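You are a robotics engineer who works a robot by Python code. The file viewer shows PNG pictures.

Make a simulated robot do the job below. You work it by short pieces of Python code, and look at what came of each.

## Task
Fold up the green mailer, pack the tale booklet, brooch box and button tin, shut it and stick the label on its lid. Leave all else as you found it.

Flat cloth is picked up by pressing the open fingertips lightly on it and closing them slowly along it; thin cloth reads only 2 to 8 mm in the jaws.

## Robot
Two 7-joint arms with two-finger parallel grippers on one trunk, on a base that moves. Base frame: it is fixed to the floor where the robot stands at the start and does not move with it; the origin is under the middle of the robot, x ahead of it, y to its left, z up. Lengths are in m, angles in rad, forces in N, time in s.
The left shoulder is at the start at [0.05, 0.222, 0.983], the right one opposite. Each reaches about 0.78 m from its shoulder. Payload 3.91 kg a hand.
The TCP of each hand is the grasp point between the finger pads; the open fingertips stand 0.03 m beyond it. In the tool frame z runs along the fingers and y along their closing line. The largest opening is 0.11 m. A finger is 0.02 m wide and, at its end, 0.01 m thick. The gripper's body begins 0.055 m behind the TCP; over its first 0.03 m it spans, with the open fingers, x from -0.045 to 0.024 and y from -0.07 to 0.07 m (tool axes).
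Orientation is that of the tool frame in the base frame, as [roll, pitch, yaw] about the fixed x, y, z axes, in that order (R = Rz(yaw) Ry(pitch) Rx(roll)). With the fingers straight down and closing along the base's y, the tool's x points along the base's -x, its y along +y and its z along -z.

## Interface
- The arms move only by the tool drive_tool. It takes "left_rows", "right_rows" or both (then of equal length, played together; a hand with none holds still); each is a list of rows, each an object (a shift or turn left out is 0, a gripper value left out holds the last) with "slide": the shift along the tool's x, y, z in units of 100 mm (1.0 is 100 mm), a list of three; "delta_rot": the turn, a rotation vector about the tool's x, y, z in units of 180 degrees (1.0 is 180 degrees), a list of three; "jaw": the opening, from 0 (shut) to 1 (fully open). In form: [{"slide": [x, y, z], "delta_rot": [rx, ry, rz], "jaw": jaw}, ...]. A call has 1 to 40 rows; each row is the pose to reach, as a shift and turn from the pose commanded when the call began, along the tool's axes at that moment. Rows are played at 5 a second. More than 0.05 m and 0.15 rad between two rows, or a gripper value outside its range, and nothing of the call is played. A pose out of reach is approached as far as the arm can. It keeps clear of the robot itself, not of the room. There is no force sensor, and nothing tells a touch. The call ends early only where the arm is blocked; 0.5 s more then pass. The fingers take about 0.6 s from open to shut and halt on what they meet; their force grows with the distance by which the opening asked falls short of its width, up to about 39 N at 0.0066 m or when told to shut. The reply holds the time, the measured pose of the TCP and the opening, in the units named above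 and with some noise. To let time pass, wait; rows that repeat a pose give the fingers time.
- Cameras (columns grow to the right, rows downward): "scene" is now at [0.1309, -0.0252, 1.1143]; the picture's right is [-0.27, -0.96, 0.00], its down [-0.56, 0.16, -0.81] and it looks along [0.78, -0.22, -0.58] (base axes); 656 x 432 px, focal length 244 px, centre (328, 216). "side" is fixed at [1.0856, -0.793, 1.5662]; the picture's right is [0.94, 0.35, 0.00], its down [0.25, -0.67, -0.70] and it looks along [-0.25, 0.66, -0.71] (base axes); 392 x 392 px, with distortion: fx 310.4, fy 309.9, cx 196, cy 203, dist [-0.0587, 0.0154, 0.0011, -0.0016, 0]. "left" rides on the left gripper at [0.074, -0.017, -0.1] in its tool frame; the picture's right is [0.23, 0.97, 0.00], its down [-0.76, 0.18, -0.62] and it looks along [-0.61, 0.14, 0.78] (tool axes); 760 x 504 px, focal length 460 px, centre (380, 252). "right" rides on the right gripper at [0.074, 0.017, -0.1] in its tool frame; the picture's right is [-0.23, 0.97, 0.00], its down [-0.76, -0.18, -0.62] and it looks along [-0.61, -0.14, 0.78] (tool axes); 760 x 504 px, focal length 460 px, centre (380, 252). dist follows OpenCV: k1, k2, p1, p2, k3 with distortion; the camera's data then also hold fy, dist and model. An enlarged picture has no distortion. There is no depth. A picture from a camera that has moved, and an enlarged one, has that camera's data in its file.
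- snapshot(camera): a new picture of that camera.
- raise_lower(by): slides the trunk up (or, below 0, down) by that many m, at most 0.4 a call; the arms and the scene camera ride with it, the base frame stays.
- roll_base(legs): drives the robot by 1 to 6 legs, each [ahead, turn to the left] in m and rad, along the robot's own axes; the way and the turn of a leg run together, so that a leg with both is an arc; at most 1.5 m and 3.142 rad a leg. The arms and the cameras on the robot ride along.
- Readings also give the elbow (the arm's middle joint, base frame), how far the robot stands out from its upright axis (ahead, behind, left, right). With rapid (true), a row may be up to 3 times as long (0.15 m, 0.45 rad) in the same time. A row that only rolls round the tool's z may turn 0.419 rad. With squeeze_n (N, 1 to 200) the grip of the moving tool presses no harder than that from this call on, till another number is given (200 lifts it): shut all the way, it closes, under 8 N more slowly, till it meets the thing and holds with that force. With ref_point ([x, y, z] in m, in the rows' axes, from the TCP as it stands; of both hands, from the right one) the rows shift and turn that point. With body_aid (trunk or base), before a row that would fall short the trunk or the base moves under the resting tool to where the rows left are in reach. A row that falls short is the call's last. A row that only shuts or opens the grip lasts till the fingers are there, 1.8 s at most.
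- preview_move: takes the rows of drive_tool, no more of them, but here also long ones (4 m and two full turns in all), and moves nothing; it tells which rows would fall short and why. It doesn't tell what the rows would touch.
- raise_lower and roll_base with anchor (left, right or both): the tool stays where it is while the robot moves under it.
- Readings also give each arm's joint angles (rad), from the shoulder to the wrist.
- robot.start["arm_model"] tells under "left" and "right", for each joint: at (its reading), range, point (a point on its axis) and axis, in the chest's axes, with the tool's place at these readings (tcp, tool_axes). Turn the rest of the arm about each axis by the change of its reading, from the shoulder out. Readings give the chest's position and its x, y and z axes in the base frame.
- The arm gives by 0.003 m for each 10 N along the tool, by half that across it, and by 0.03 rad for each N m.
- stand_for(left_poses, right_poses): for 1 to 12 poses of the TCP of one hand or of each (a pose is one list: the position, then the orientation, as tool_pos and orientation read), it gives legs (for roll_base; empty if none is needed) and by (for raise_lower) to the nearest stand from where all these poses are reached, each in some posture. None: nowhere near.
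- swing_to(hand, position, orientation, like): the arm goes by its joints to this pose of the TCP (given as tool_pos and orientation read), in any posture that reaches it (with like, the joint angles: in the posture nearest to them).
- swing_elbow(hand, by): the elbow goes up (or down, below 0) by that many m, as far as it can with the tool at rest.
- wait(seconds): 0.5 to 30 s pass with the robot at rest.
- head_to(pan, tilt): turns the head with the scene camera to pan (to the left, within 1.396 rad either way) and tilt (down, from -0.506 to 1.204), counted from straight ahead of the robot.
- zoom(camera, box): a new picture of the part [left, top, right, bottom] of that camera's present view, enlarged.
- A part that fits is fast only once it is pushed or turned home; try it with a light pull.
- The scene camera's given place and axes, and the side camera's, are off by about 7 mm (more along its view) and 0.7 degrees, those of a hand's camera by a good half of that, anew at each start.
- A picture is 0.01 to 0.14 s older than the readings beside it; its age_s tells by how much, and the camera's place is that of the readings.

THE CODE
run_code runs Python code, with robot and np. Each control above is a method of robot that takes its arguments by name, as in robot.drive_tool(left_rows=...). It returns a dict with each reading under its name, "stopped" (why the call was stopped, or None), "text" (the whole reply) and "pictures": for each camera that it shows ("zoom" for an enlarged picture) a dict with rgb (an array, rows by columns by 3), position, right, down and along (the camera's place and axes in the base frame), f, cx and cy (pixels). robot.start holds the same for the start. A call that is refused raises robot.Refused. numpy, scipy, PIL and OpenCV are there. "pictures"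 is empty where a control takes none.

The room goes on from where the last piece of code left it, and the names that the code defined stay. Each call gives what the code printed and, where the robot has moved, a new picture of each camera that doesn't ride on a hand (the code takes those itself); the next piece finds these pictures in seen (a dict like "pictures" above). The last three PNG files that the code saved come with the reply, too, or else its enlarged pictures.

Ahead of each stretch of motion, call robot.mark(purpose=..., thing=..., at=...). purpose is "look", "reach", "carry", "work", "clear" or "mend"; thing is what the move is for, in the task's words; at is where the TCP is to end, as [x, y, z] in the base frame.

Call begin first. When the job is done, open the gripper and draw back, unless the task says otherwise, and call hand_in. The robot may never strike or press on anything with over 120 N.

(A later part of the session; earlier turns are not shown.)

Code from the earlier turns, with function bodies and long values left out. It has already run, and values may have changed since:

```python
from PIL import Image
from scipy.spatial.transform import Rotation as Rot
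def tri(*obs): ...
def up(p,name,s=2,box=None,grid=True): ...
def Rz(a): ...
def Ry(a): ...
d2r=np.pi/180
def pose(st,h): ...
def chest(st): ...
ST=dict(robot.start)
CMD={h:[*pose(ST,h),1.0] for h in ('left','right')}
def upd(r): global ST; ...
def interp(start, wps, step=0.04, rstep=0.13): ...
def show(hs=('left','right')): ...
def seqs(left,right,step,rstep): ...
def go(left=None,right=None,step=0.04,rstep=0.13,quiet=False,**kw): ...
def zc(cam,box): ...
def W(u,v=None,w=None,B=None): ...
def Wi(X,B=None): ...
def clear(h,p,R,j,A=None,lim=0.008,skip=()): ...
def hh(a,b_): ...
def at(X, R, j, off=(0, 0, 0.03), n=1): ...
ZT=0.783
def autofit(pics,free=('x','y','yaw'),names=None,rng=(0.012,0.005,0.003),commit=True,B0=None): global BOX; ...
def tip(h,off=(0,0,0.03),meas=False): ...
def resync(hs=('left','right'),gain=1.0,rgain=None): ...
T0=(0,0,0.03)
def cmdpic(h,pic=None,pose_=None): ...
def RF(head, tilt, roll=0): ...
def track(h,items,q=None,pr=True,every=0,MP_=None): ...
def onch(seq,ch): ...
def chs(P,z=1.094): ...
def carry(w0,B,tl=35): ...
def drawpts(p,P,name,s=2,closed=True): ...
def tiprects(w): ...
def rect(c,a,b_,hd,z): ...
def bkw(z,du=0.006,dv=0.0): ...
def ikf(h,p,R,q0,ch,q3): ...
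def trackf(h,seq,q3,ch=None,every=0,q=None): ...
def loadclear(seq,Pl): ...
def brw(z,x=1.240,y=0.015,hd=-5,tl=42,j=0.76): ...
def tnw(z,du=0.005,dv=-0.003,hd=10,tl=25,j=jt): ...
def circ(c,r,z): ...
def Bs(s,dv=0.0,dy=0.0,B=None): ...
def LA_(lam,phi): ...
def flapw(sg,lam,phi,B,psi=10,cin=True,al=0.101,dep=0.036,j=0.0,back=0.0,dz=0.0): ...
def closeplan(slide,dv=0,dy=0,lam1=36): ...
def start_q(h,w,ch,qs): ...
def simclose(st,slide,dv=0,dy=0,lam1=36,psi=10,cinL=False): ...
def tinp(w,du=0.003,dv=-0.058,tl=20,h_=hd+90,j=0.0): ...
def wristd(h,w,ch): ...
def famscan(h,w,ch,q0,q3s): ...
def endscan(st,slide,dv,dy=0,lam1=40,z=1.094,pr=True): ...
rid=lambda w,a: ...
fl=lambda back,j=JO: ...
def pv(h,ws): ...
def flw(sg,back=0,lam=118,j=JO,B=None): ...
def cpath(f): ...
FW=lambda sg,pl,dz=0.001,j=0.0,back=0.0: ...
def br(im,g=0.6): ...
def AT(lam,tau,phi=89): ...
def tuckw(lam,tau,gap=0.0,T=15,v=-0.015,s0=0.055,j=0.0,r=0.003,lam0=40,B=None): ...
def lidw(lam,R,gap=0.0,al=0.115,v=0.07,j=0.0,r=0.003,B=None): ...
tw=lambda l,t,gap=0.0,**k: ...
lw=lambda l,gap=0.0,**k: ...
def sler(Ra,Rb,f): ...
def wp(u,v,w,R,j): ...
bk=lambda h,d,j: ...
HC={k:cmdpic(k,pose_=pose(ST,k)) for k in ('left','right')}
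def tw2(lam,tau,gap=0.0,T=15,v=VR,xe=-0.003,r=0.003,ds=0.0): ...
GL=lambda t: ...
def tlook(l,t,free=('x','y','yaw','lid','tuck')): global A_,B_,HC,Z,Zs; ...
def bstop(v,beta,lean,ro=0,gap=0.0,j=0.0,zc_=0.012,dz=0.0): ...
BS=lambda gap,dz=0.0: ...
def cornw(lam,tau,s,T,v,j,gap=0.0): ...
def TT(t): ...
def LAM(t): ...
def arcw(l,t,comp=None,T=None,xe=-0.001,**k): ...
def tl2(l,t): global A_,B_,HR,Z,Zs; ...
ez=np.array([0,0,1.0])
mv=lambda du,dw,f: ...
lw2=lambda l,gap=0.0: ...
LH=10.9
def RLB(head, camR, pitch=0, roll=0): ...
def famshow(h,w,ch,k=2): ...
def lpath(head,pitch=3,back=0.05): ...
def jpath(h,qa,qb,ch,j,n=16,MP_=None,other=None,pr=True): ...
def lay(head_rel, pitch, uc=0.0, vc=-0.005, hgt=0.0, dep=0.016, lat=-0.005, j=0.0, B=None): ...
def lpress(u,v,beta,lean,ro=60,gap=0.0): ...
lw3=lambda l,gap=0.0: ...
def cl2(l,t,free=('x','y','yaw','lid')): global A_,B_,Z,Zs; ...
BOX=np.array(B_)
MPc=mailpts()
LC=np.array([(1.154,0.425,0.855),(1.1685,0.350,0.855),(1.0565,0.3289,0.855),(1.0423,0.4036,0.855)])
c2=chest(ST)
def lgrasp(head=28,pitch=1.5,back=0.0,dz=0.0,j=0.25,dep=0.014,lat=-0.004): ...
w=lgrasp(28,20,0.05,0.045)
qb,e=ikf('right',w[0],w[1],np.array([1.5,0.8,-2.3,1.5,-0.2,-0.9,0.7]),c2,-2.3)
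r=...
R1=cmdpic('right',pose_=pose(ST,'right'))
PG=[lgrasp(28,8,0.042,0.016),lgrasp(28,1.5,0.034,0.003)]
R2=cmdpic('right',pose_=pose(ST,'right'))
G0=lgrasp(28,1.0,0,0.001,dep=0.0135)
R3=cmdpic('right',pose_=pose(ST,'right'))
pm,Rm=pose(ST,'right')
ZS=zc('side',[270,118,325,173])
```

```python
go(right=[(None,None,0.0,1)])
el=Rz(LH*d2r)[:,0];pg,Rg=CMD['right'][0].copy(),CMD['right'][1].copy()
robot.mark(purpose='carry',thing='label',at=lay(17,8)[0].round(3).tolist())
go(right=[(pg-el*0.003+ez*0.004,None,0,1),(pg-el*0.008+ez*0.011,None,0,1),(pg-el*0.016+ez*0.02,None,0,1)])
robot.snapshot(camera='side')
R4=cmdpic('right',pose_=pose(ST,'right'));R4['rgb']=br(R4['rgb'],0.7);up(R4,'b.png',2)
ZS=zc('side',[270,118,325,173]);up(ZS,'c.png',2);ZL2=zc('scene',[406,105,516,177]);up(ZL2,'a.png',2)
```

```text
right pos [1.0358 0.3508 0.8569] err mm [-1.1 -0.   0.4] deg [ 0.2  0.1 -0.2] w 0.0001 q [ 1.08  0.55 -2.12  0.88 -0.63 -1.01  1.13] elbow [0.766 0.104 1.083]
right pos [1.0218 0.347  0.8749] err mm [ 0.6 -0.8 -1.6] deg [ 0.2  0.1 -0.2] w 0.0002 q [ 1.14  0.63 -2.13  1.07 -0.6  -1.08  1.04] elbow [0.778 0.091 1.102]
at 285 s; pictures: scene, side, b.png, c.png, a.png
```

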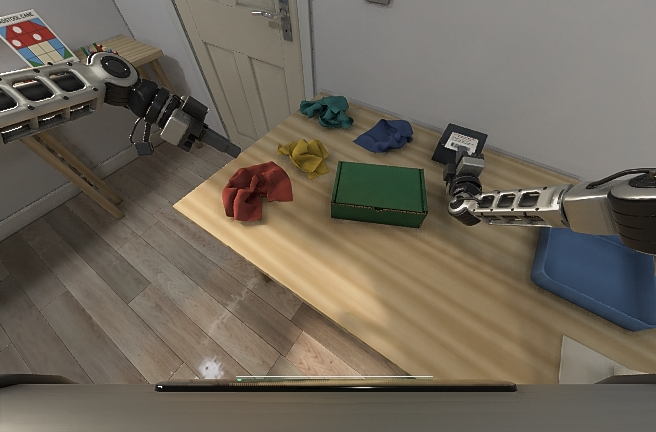

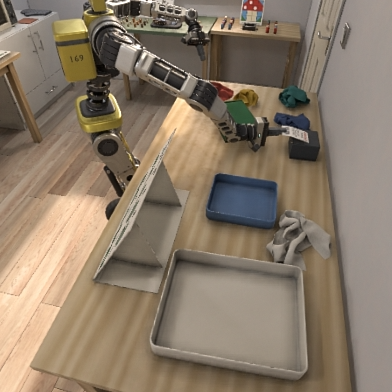

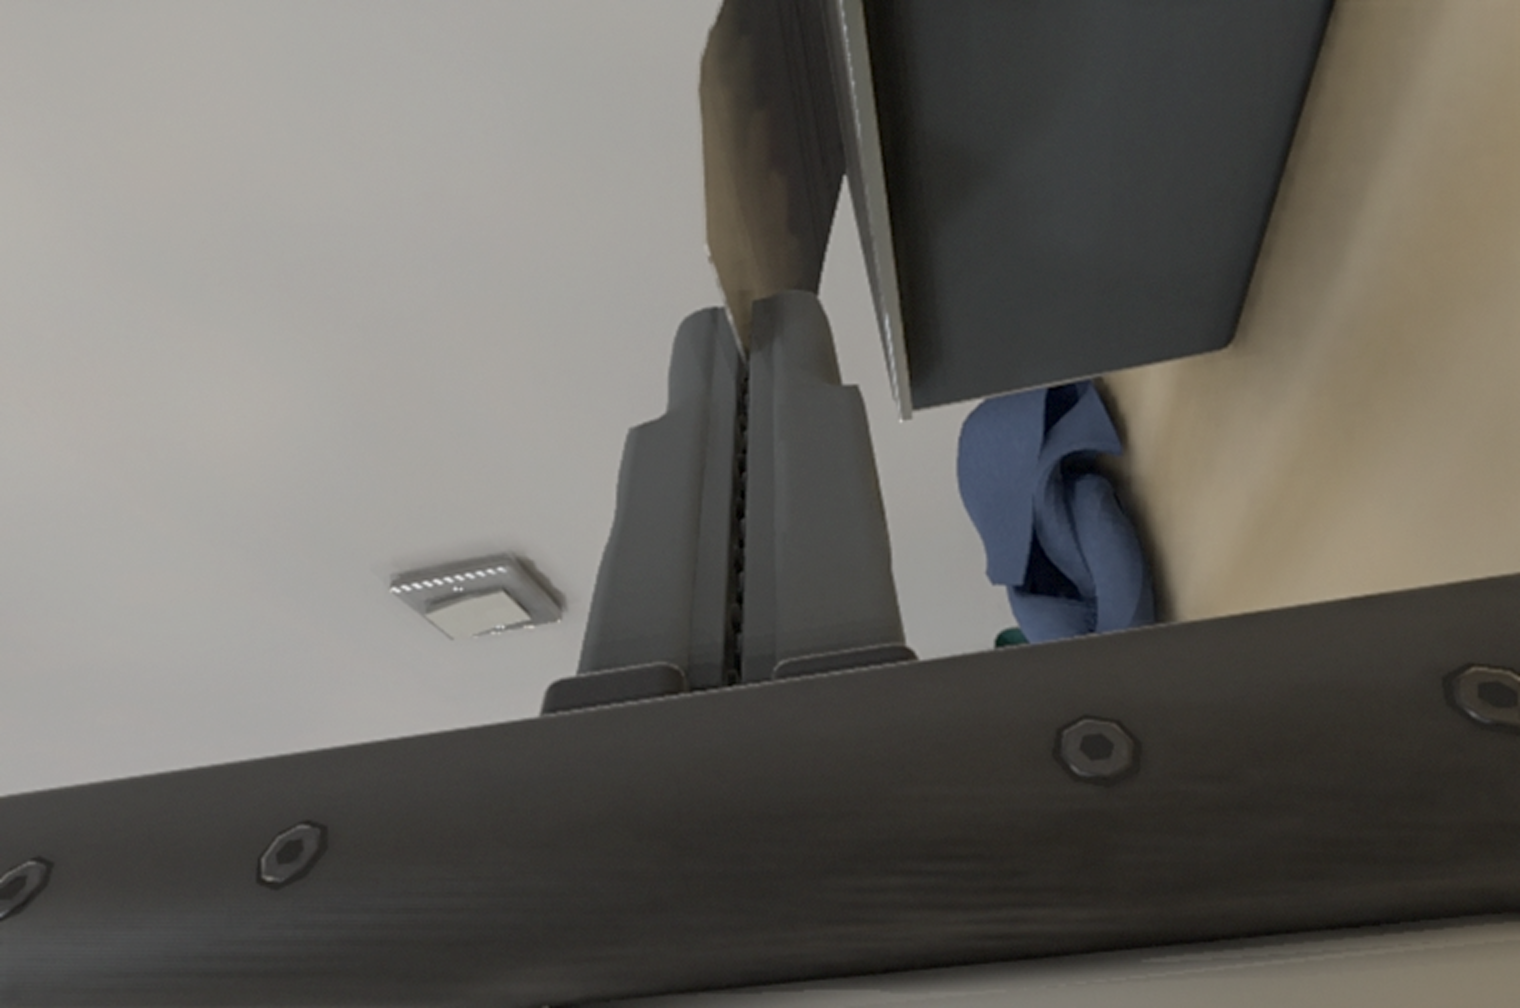

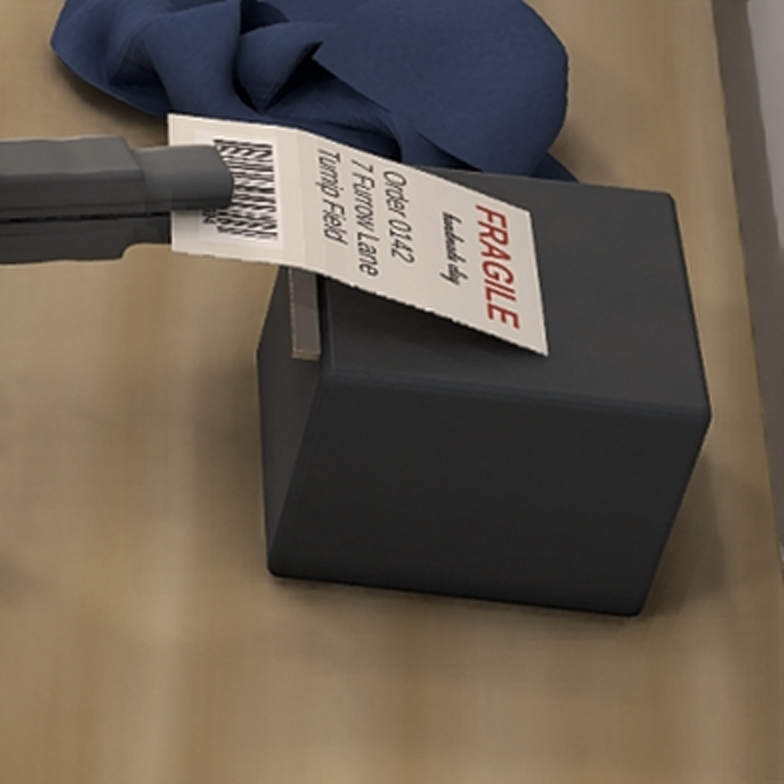

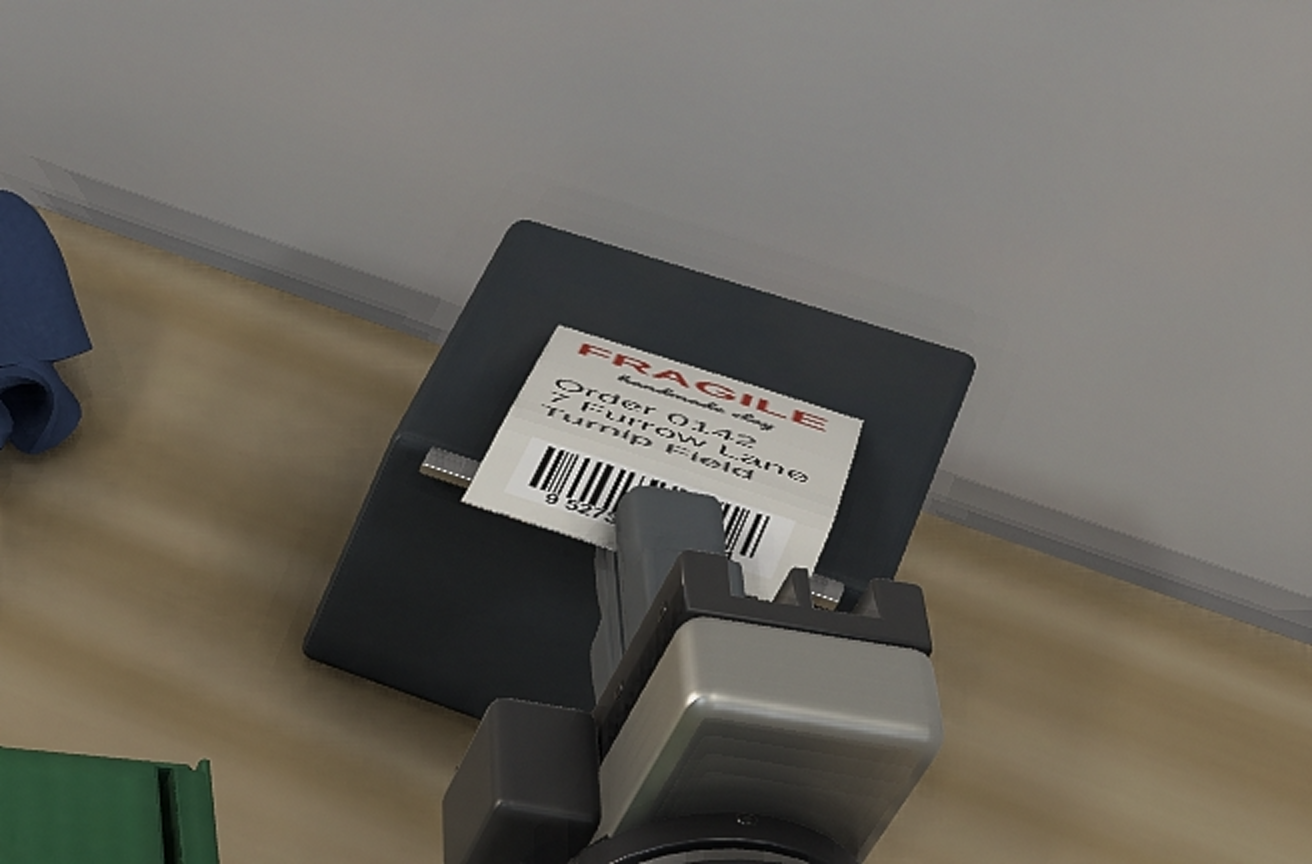

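```python
c2=chest(ST);hd=BOX[2]/d2r;WL=0.0695
REL=28-LH
def hold(pitch,h_,un=-0.0545,vc=-0.004,j=0.0,dep=0.0145,lat=-0.004):
    # label's near edge at u=un, h_ above the lid, its held segment pitched down by pitch
    Rl=Rz(BOX[2])@Ry(pitch*d2r);return at(W(un,vc,WL+h_)+Rl@[dep,lat,0],Rl@RLB(REL,True,1.0),j,T0)
hA=hold(6,0.07,un=-0.052);Rg=CMD['right'][1].copy()
CP=[at((1.02,0.365,0.92),sler(Rg,hA[1],0.1),0,T0),at((0.94,0.385,0.95),sler(Rg,hA[1],0.45),0,T0),at((0.84,0.415,0.945),sler(Rg,hA[1],0.85),0,T0),hA]
SR=interp(CMD['right'],CP,0.035,0.1);print(len(SR));q=track('right',onch(SR,c2),every=3,MP_=MPc)
for p_,h_ in ((8,0.022),(12,0.02),(16,0.018)):
    w=hold(p_,h_,j=0.07);print(p_,h_,clear('right',*w[:3],lim=0.012));track('right',onch(interp(SR[-1],[w]),c2),q,MP_=MPc)
JP=0.03/0.11
def prs(u,gap=0.0,v=-0.004,T=40,head=None,j=JP):
    R=RF(hd if head is None else head,T);return at(W(u,v,WL+0.002+gap),R,j,(-0.008,0,0.028))
for head,T in ((hd,40),(hd,32),(hd-15,38)):
    ls=prs(0.03,0.09,v=0.11,T=T,head=head);SL=interp(CMD['left'],[ls],0.035,0.13);S2=interp(ls[:3],[prs(0.04,0.03,T=T,head=head),prs(0.04,0,T=T,head=head),prs(-0.035,0,T=T,head=head)])
    print(head,T,len(SL),'d %.3f'%wristd('left',prs(0.04,T=T,head=head),c2),hh(prs(0.04,T=T,head=head)[:3],hold(12,0.02)[:3]),hh(ls[:3],hA[:3]));track('left',onch(SL+S2,c2),every=5,MP_=MPc);print(pv('left',[ls,prs(0.04,0.03,T=T,head=head),prs(0.04,0,T=T,head=head),prs(-0.035,0,T=T,head=head)]))
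print(pv('right',CP+[hold(12,0.02)]))
```

```text
10
    2 [ 1.29  0.8  -2.15  1.51 -0.59 -1.16  0.85] elbow [0.8  0.05 1.14] [-0.     0.077  0.062  0.24   0.413  0.034  0.107 -0.128]
    5 [ 1.34  0.83 -2.18  1.8  -0.6  -1.23  0.73] elbow [0.8  0.04 1.16] [-0.     0.081  0.101  0.195  0.386  0.039  0.157 -0.075]
    8 [ 1.28  0.72 -2.19  1.93 -0.63 -1.34  0.65] elbow [0.79 0.07 1.14] [-0.     0.083  0.135  0.138  0.371  0.036  0.201 -0.06 ]
right 10 rows: ik -0.0000 arm-board 0.074 arm-mailer 0.039 body 0.123 lim 0.37 hand-mailer 0.029 hand-things 0.057 dq -0.17 
    q [ 1.23  0.66 -2.19  1.93 -0.64 -1.39  0.64] elbow [0.788 0.086 1.123]
8 0.022 [('F', 'fin+', 5.2), ('lid', 'tip+', 6.4), ('lid', 'fin+', 4.9), ('tuck', 'tip+', 11.3), ('tuck', 'fin+', 5.8)]
right 2 rows: ik -0.0000 arm-board 0.079 arm-mailer 0.129 body 0.125 lim 0.36 hand-mailer 0.006 hand-things 0.189 dq -0.07 
    q [ 1.14  0.6  -2.21  1.8  -0.67 -1.37  0.72] elbow [0.777 0.096 1.099]
12 0.02 [('F', 'tip+', 11.6), ('F', 'fin+', 4.5), ('lid', 'tip+', 3.7), ('lid', 'fin+', 3.6), ('tuck', 'tip+', 10.0), ('tuck', 'fin+', 4.6)]
right 2 rows: ik -0.0000 arm-board 0.080 arm-mailer 0.130 body 0.125 lim 0.36 hand-mailer 0.005 hand-things 0.189 dq -0.05 
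    q [ 1.17  0.62 -2.2   1.83 -0.61 -1.32  0.7 ] elbow [0.78  0.093 1.105]
16 0.018 [('F', 'tip+', 10.3), ('F', 'fin+', 3.7), ('lid', 'tip+', 1.1), ('lid', 'fin+', 2.8), ('tuck', 'tip+', 8.7), ('tuck', 'fin+', 3.3)]
right 2 rows: ik -0.0000 arm-board 0.082 arm-mailer 0.131 body 0.125 lim 0.37 hand-mailer 0.002 hand-things 0.188 dq -0.06 
    q [ 1.19  0.63 -2.19  1.86 -0.53 -1.26  0.69] elbow [0.783 0.09  1.112]
33.7866863245631 40 19 d 0.560 (11.1, 'rail') (79.4, 'tip-')
    4 [ 1.54  0.7  -1.71  1.35  1.97 -1.1  -1.29] elbow [0.26 0.68 1.2 ] [-0.     0.633  0.345  0.249  0.859  0.182  0.102 -0.065]
    9 [ 1.62  0.49 -1.82  1.4   1.64 -1.04 -1.43] elbow [0.32 0.66 1.22] [-0.     0.633  0.292  0.227  0.749  0.134  0.094 -0.068]
    14 [ 1.67  0.27 -1.95  1.41  1.29 -0.97 -1.55] elbow [0.38 0.63 1.24] [-0.     0.546  0.247  0.204  0.615  0.099  0.105 -0.071]
    19 [ 1.63  0.   -2.07  1.28  0.99 -0.91 -1.64] elbow [0.44 0.57 1.22] [-0.     0.459  0.201  0.179  0.401  0.073  0.097 -0.097]
    24 [ 1.43 -0.28 -2.14  1.02  0.91 -0.92 -1.52] elbow [0.48 0.5  1.17] [-0.     0.367  0.133  0.153  0.124  0.001  0.145 -0.275]
left 26 rows: ik -0.0001 arm-board 0.350 arm-mailer 0.126 body 0.141 lim 0.05 hand-mailer 0.001 hand-things 0.094 dq -0.27 
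    q [ 1.47 -0.24 -2.15  1.23  0.84 -1.   -1.36] elbow [0.473 0.512 1.177]
every row is in reach
33.7866863245631 32 18 d 0.575 (26.4, 'fin-') (87.4, 'tip-')
    4 [ 1.53  0.67 -1.69  1.3   2.   -1.14 -1.35] elbow [0.27 0.68 1.2 ] [-0.     0.633  0.344  0.246  0.86   0.18   0.102 -0.058]
    9 [ 1.6   0.44 -1.79  1.3   1.71 -1.1  -1.57] elbow [0.34 0.65 1.22] [-0.     0.633  0.292  0.222  0.776  0.129  0.096 -0.059]
    14 [ 1.64  0.21 -1.91  1.28  1.41 -1.02 -1.78] elbow [0.39 0.62 1.23] [-0.     0.548  0.251  0.198  0.608  0.095  0.103 -0.061]
    19 [ 1.56 -0.12 -2.    1.03  1.22 -0.94 -1.9 ] elbow [0.46 0.54 1.2 ] [-0.     0.448  0.202  0.169  0.281  0.06   0.106 -0.122]
    24 [ 1.17 -0.15 -1.65  1.14  0.66 -1.22 -1.81] elbow [0.45 0.52 1.1 ] [-0.     0.36   0.153  0.143  0.255  0.002  0.159 -0.235]
left 25 rows: ik -0.0003 arm-board 0.360 arm-mailer 0.142 body 0.126 lim 0.03 hand-mailer 0.001 hand-things 0.095 dq -0.46 
    q [ 1.17 -0.15 -1.65  1.14  0.66 -1.22 -1.81] elbow [0.446 0.52  1.101]
every row is in reach
18.7866863245631 38 20 d 0.551 (17.8, 'rail') (93.9, 'tip-')
    4 [ 1.51  0.72 -1.67  1.33  2.02 -1.11 -1.39] elbow [0.26 0.68 1.2 ] [-0.     0.633  0.35   0.251  0.844  0.185  0.103 -0.056]
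    9 [ 1.57  0.54 -1.75  1.37  1.73 -1.03 -1.63] elbow [0.31 0.67 1.21] [-0.     0.633  0.301  0.233  0.817  0.139  0.094 -0.06 ]
    14 [ 1.61  0.37 -1.85  1.4   1.41 -0.92 -1.84] elbow [0.36 0.64 1.22] [-0.     0.584  0.259  0.215  0.714  0.103  0.105 -0.065]
    19 [ 1.62  0.2  -1.97  1.38  1.07 -0.78 -2.05] elbow [0.4  0.62 1.22] [-0.     0.52   0.22   0.198  0.593  0.088  0.097 -0.068]
    24 [ 1.36 -0.23 -2.01  0.84  1.04 -0.71 -2.06] elbow [0.47 0.51 1.15] [-0.     0.419  0.13   0.153  0.173  0.001  0.123 -0.087]
left 27 rows: ik -0.0001 arm-board 0.384 arm-mailer 0.130 body 0.153 lim 0.17 hand-mailer 0.001 hand-things 0.094 dq -0.26 
    q [ 1.44 -0.11 -2.06  1.3   0.8  -0.86 -1.66] elbow [0.453 0.545 1.167]
every row is in reach
every row is in reach
at 285 s; pictures: scene, side
```

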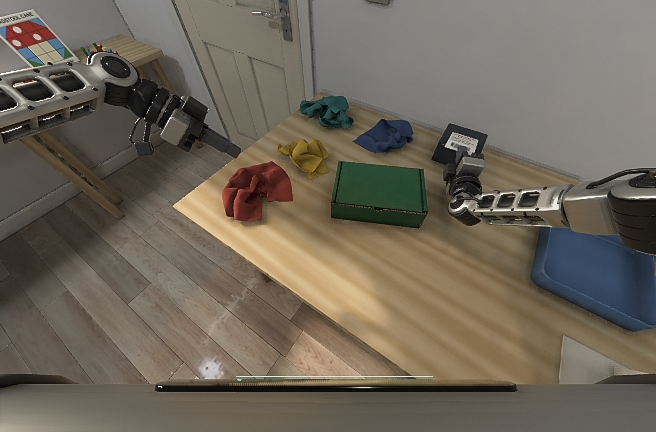

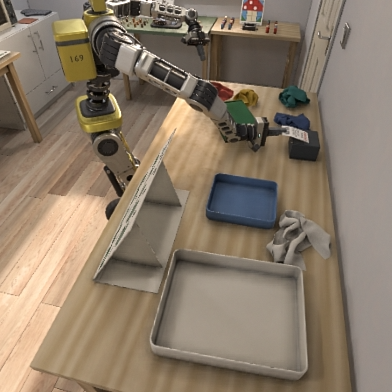

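```python
for head,T in ((hd-30,36),(hd-40,34),(hd-40,40)):
    ls=prs(0.03,0.075,v=0.10,T=T,head=head);SL=interp(CMD['left'],[ls],0.035,0.13);S2=interp(ls[:3],[prs(0.04,0.03,T=T,head=head),prs(0.04,0,T=T,head=head),prs(-0.035,0,T=T,head=head)])
    print(head,T,len(SL),'d %.3f'%wristd('left',prs(0.04,T=T,head=head),c2),hh(prs(0.04,T=T,head=head)[:3],hold(10,0.022)[:3]),hh(ls[:3],hA[:3]));track('left',onch(SL+S2,c2),MP_=MPc)
PH,PT=hd-32,36
ls=prs(0.03,0.075,v=0.10,T=PT,head=PH);print(pv('left',[ls,prs(0.04,0.03,T=PT,head=PH),prs(0.04,0,T=PT,head=PH),prs(-0.035,0,T=PT,head=PH)]))
S,n=seqs([ls],CP,0.035,0.145);print(n,min(hh(a,b_) for a,b_ in zip(S['left'],S['right'])))
```

```text
3.7866863245630995 36 22 d 0.554 (22.6, 'fin-') (89.8, 'tip-')
left 28 rows: ik -0.0002 arm-board 0.417 arm-mailer 0.134 body 0.155 lim 0.24 hand-mailer 0.001 hand-things 0.083 dq -0.29 
    q [ 1.4  -0.01 -1.98  1.3   0.9  -0.72 -2.08] elbow [0.436 0.566 1.158]
-6.2133136754369005 34 23 d 0.562 (25.3, 'fin-') (92.5, 'tip-')
left 29 rows: ik -0.0027 arm-board 0.436 arm-mailer 0.138 body 0.157 lim 0.03 hand-mailer 0.000 hand-things 0.083 dq -0.32 
    q [ 1.51 -0.05 -2.13  1.26  1.21 -0.53 -2.34] elbow [0.445 0.562 1.187]
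-6.2133136754369005 40 23 d 0.550 (17.8, 'fin-') (92.8, 'tip-')
left 29 rows: ik -0.0001 arm-board 0.441 arm-mailer 0.125 body 0.158 lim 0.13 hand-mailer -0.000 hand-things 0.082 dq -0.33 
    q [ 1.33  0.08 -1.9   1.33  0.87 -0.61 -2.31] elbow [0.416 0.583 1.138]
every row is in reach
20 (90.4, 'tip-')
at 285 s; pictures: scene, side
```

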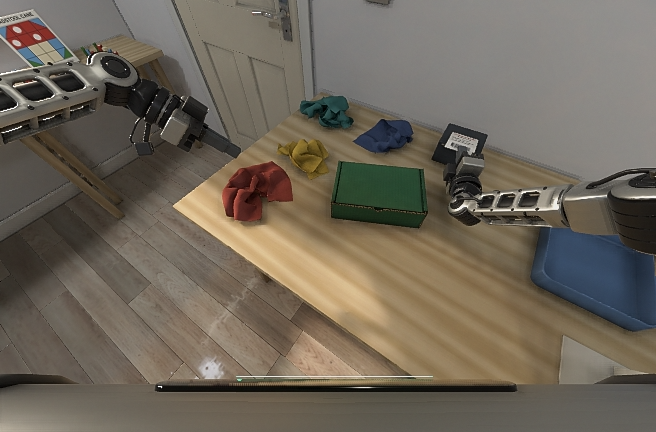

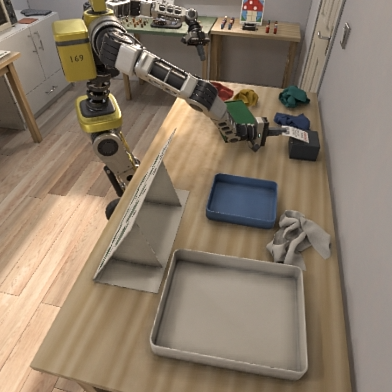

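```python
PH,PT=hd-25,35
ls=prs(0.03,0.075,v=0.10,T=PT,head=PH);hA=hold(3,0.08,un=-0.052)
CP=[at((1.025,0.363,0.925),sler(Rg,hA[1],0.08),0,T0),at((0.94,0.385,0.955),sler(Rg,hA[1],0.45),0,T0),at((0.84,0.415,0.95),sler(Rg,hA[1],0.85),0,T0),hA]
go(left=[ls],right=CP,step=0.035,rstep=0.145)
def lbl():
    global ZS,ZC,HC
    robot.snapshot(camera='side');ZS=zc('side',[195,75,275,155]);ZC=zc('scene',[310,140,460,240]);HC={k:cmdpic(k,pose_=pose(ST,k)) for k in ('left','right')}
    T_=[W(u,v,WL) for u,v in ((-0.0545,-0.042),(0.0595,-0.042),(0.0595,0.034),(-0.0545,0.034))];L_=[W(u,v,WL) for u,v in ((-0.0705,-0.1055),(0.0756,-0.1055),(0.0756,0.1055),(-0.0705,0.1055))]
    drawpts(ZS,[T_,L_],'a.png',3);drawpts(ZC,[T_,L_],'b.png',2);ims=[]
    for k in ('left','right'): HC[k]['rgb']=br(HC[k]['rgb'],0.75);drawpts(HC[k],[T_],'c.png',1);ims.append(np.array(Image.open('c.png')))
    Image.fromarray(np.hstack(ims)).save('c.png')
lbl()
```

```text
left pos [0.7686 0.5576 0.9572] err mm [ 0.6 -1.6  0.2] deg [-0.1 -0.   0.1] w 0.0301 q [ 1.56  0.2  -1.89  1.3   1.23 -0.75 -2.41] elbow [0.396 0.615 1.202]
right pos [0.7614 0.4089 0.9342] err mm [-1.  -1.2  0.4] deg [ 0.1 -0.2  0.1] w 0.0002 q [ 1.18  0.69 -2.13  1.95 -0.71 -1.39  0.58] elbow [0.789 0.074 1.112]
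at 289 s; pictures: scene, side, a.png, b.png, c.png
```

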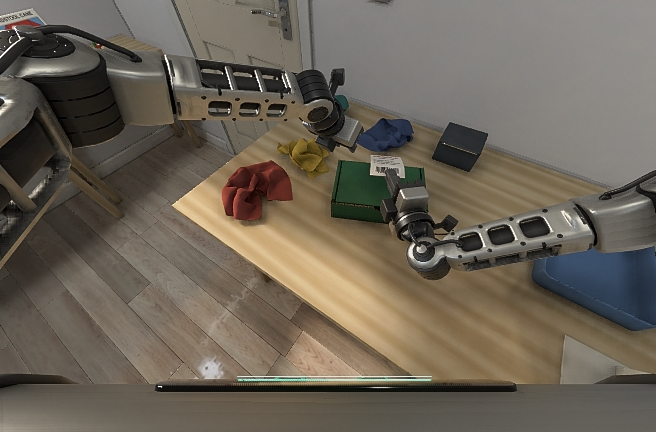

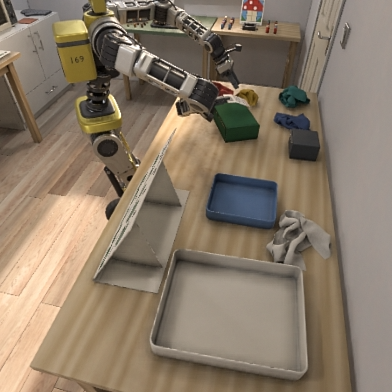

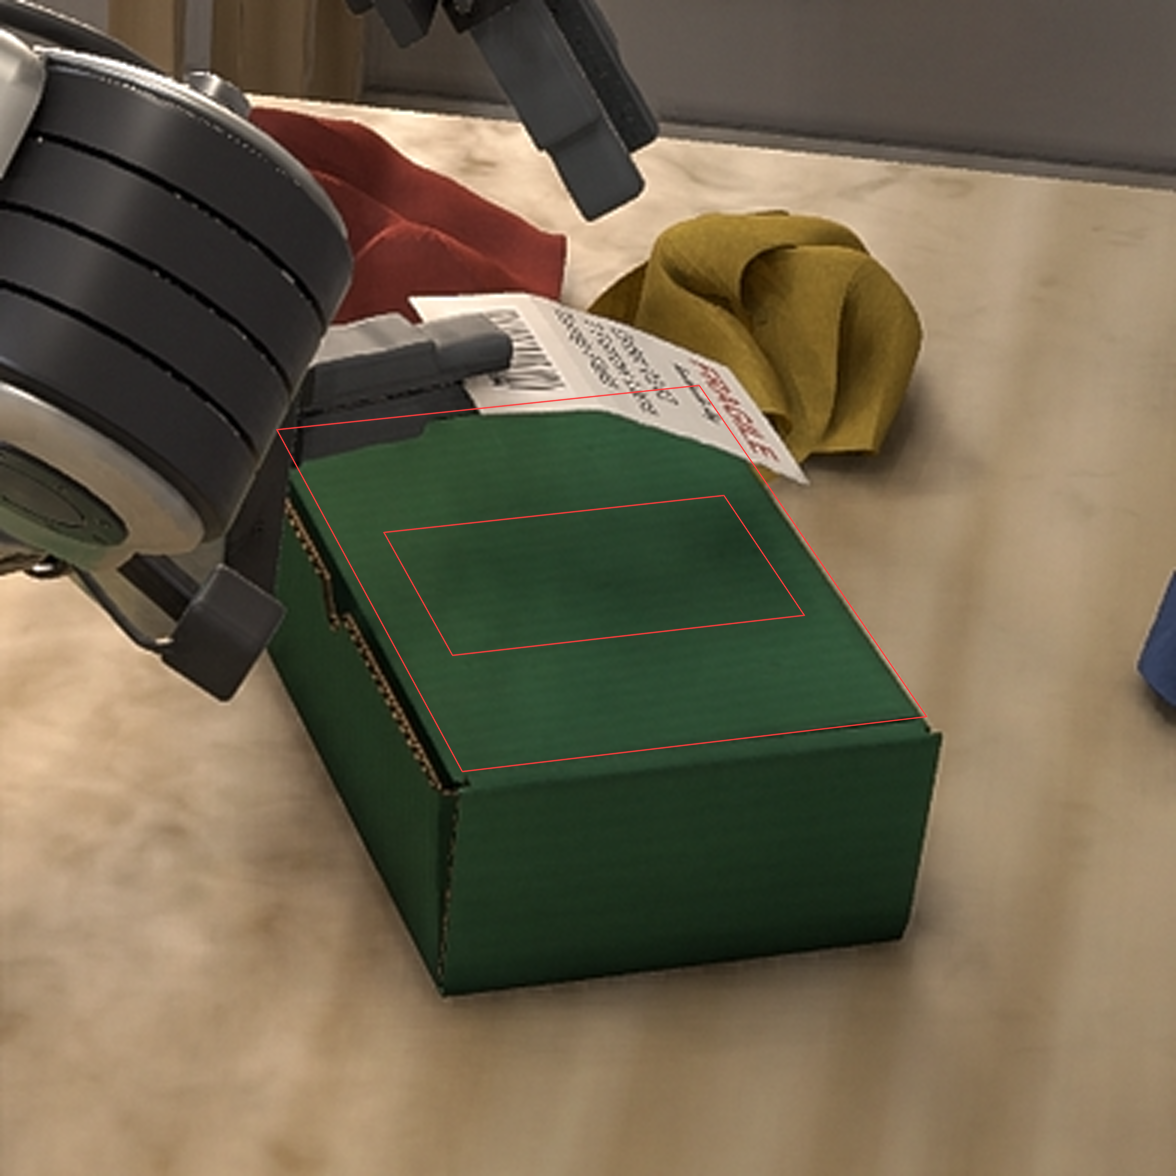

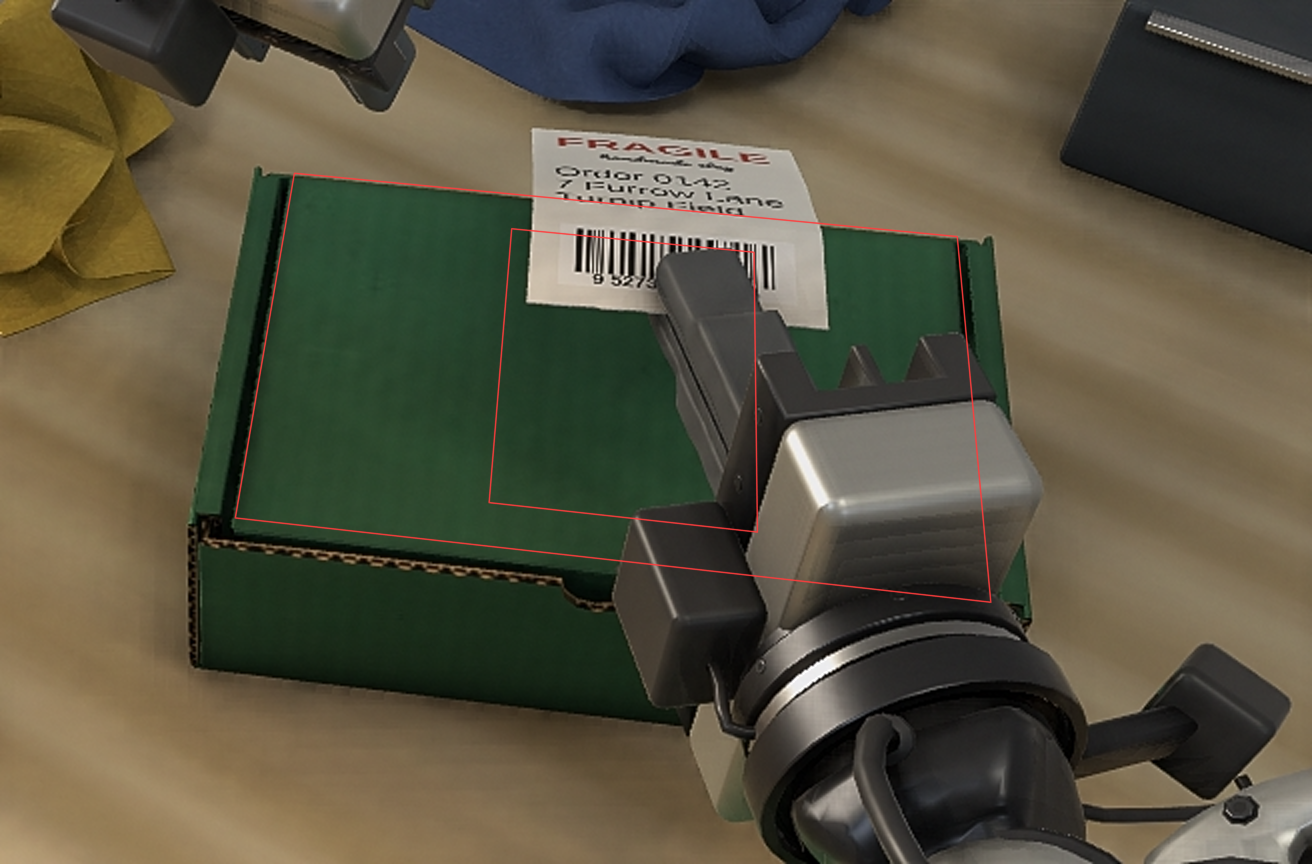

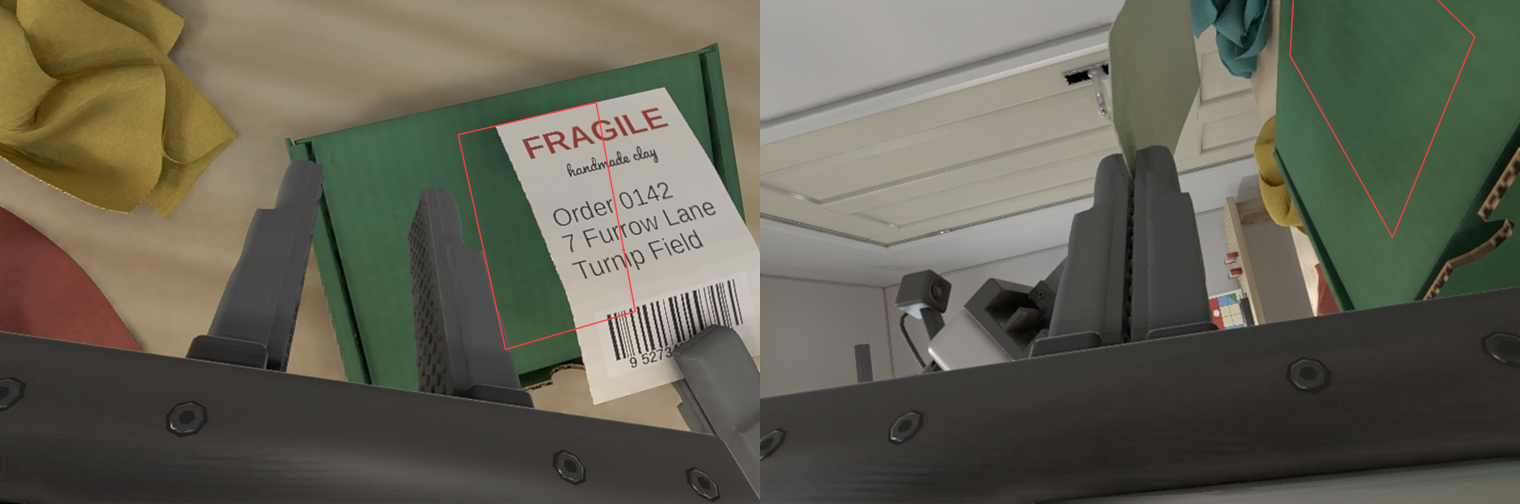

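```python
def T3(*o):
    r=tri(*o);return r
for nm,o in (('near-left',[(ZS,410/3,297/3),(ZC,527/2,302/2),(HC['left'],594,405)]),('near-right',[(ZS,481/3,412/3),(ZC,829/2,329/2)]),('far-right',[(ZS,809/3,486/3),(ZC,791/2,150/2),(HC['left'],665,87)]),('far-left',[(ZC,532/2,128/2),(HC['left'],496,127)])):
    r=T3(*o);X=r[0] if isinstance(r,tuple) else r;print(nm,(Wi(X)-[0,0,WL]).round(4),r[1] if isinstance(r,tuple) else '')
B_,A_=autofit([ZS,ZC,HC['left']],free=('x','y','yaw'),commit=False,rng=(0.005,0.003));print(Wi([B_[0],B_[1],ZT]),(B_[2]-BOX[2])/d2r)
print(tip('right',meas=True).round(4))
```

```text
near-left [-0.0521  0.0334  0.0786] [0.0004, 0.0003, 0.0002]
near-right [-0.0525 -0.0428  0.08  ] [0.0002, 0.0002]
far-right [ 0.0545 -0.0433  0.0453] [0.0005, 0.0005, 0.0001]
far-left [0.0542 0.0332 0.0453] [0.0001, 0.0001]
n [194, 212, 150] med mm 1.19 B [0.8069 0.4623 0.5884] deg 33.72 {}
[-0.0001  0.0018  0.    ] -0.07107405072150715
[-0.0391 -0.0084  0.1493]
at 289 s; pictures: none, as the robot has not moved
```

```python
BOX=np.array(B_);hd=BOX[2]/d2r;PH=hd-25
Rr_=[hold(4,0.055,un=-0.049,vc=-0.002),hold(5,0.037,un=-0.0485,vc=-0.002),hold(7,0.028,un=-0.051,vc=-0.002),hold(8,0.0225,un=-0.0525,vc=-0.002)]
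pr_=lambda u,gap=0.0,v=-0.002,j=JP:prs(u,gap,v=v,T=PT,head=PH,j=j)
Ll_=[pr_(0.035,0.068,0.075),pr_(0.039,0.058,0.045),pr_(0.041,0.045,0.02),pr_(0.042,0.03,0.003)]
print([hh(a[:3],b_[:3]) for a,b_ in zip(Ll_,Rr_)],hh(pr_(0.042)[:3],Rr_[-1][:3]),clear('right',Rr_[-1][0],Rr_[-1][1],0.06,lim=0.006))
robot.mark(purpose='carry',thing='label',at=Rr_[-1][0].round(3).tolist())
go(left=Ll_,right=Rr_,step=0.04);lbl()
```

```text
[(70.4, 'tip-'), (60.4, 'tip-'), (55.9, 'tip-'), (51.2, 'fin-')] (22.6, 'tip-') []
left pos [0.8315 0.4828 0.9097] err mm [ 0.7 -3.9 -2.3] deg [-0.2 -0.   0.1] w 0.0301 q [ 1.4  -0.14 -1.88  0.9   1.22 -0.73 -2.44] elbow [0.458 0.533 1.158]
right pos [0.7594 0.4135 0.8763] err mm [-0.5  0.4 -1.2] deg [0.3 0.2 0.1] w 0.0002 q [ 1.1   0.63 -2.13  1.8  -0.69 -1.33  0.67] elbow [0.773 0.086 1.09 ]
at 290 s; pictures: scene, side, a.png, b.png, c.png
```

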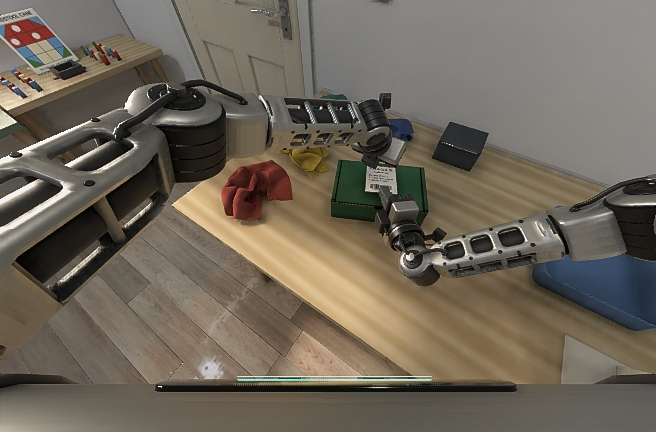

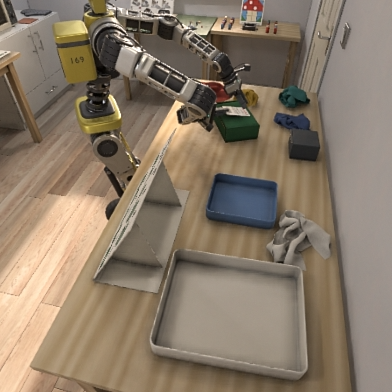

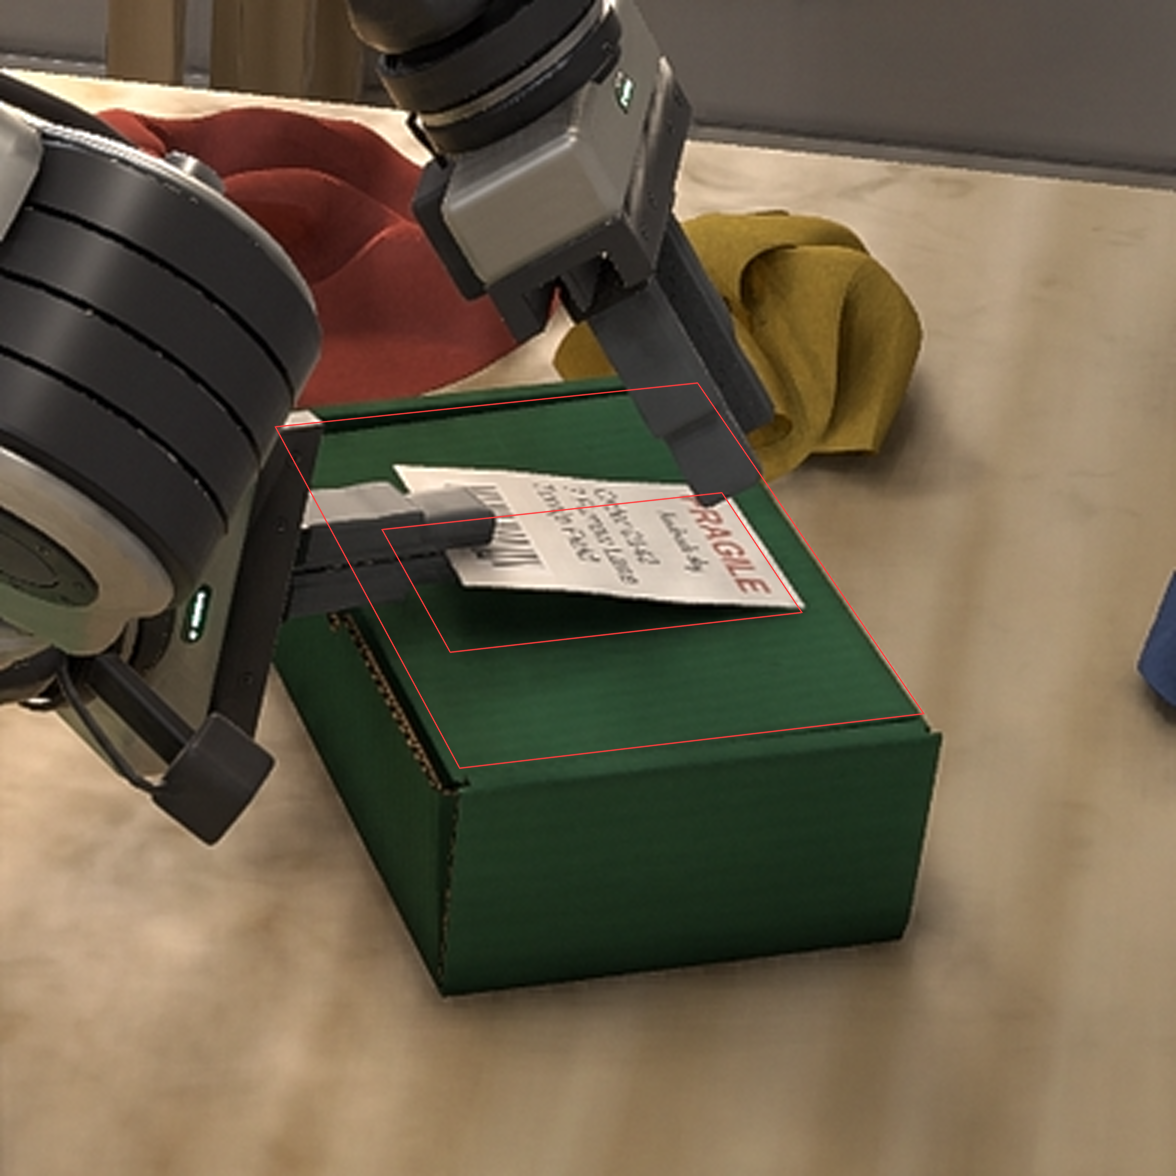

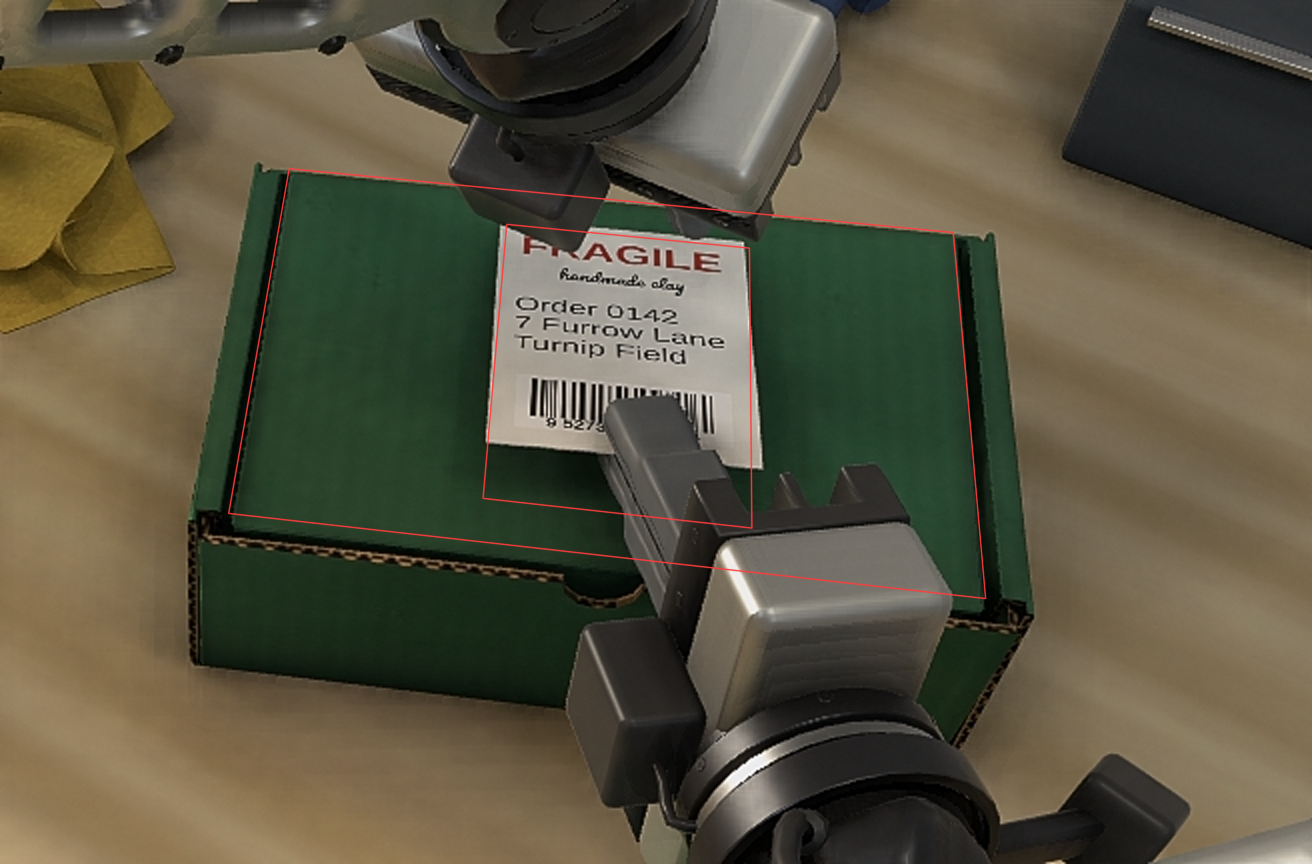

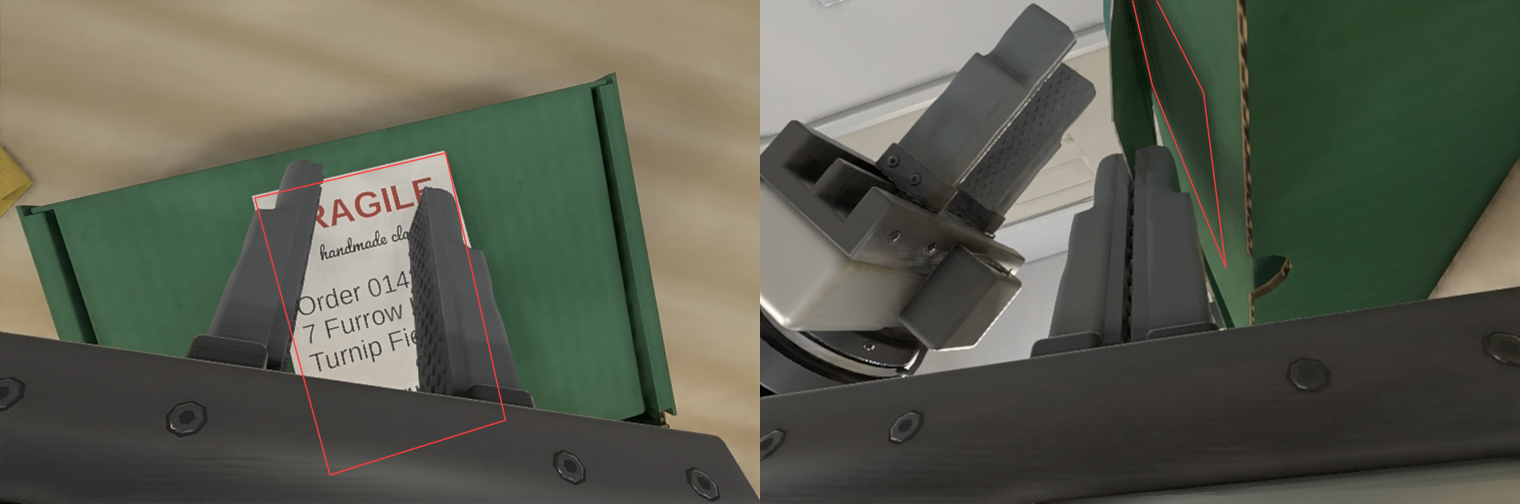

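```python
resync(('left',),gain=0.7)
robot.mark(purpose='work',thing='label',at=pr_(0.042,-0.003)[0].round(3).tolist())
go(left=[pr_(0.042,0.012,0.0),pr_(0.042,0.002,0.0),pr_(0.042,-0.003,0.0)],right=[hold(8.5,0.022,un=-0.052,vc=-0.002),hold(9,0.0215,un=-0.051,vc=-0.002),hold(9,0.0215,un=-0.0505,vc=-0.002)])
print(tip('left',off=(-0.008,0,0.028),meas=True).round(4));lbl()
```

```text
left resync [ 0.9 -3.5 -2.8] [-0.19  0.03  0.11]
left pos [0.8332 0.485  0.8832] err mm [0.7 0.8 4.2] deg [-0.1 -0.3  0. ] w 0.0298 q [ 1.34 -0.17 -1.89  0.82  1.2  -0.68 -2.47] elbow [0.459 0.524 1.138]
right pos [0.7625 0.4147 0.8763] err mm [ 0.9  0.5 -0.4] deg [0.1 0.  0.1] w 0.0002 q [ 1.11  0.63 -2.13  1.8  -0.67 -1.31  0.67] elbow [0.777 0.088 1.091]
[0.0431 0.0002 0.0727]
at 291 s; pictures: scene, side, a.png, b.png, c.png
```

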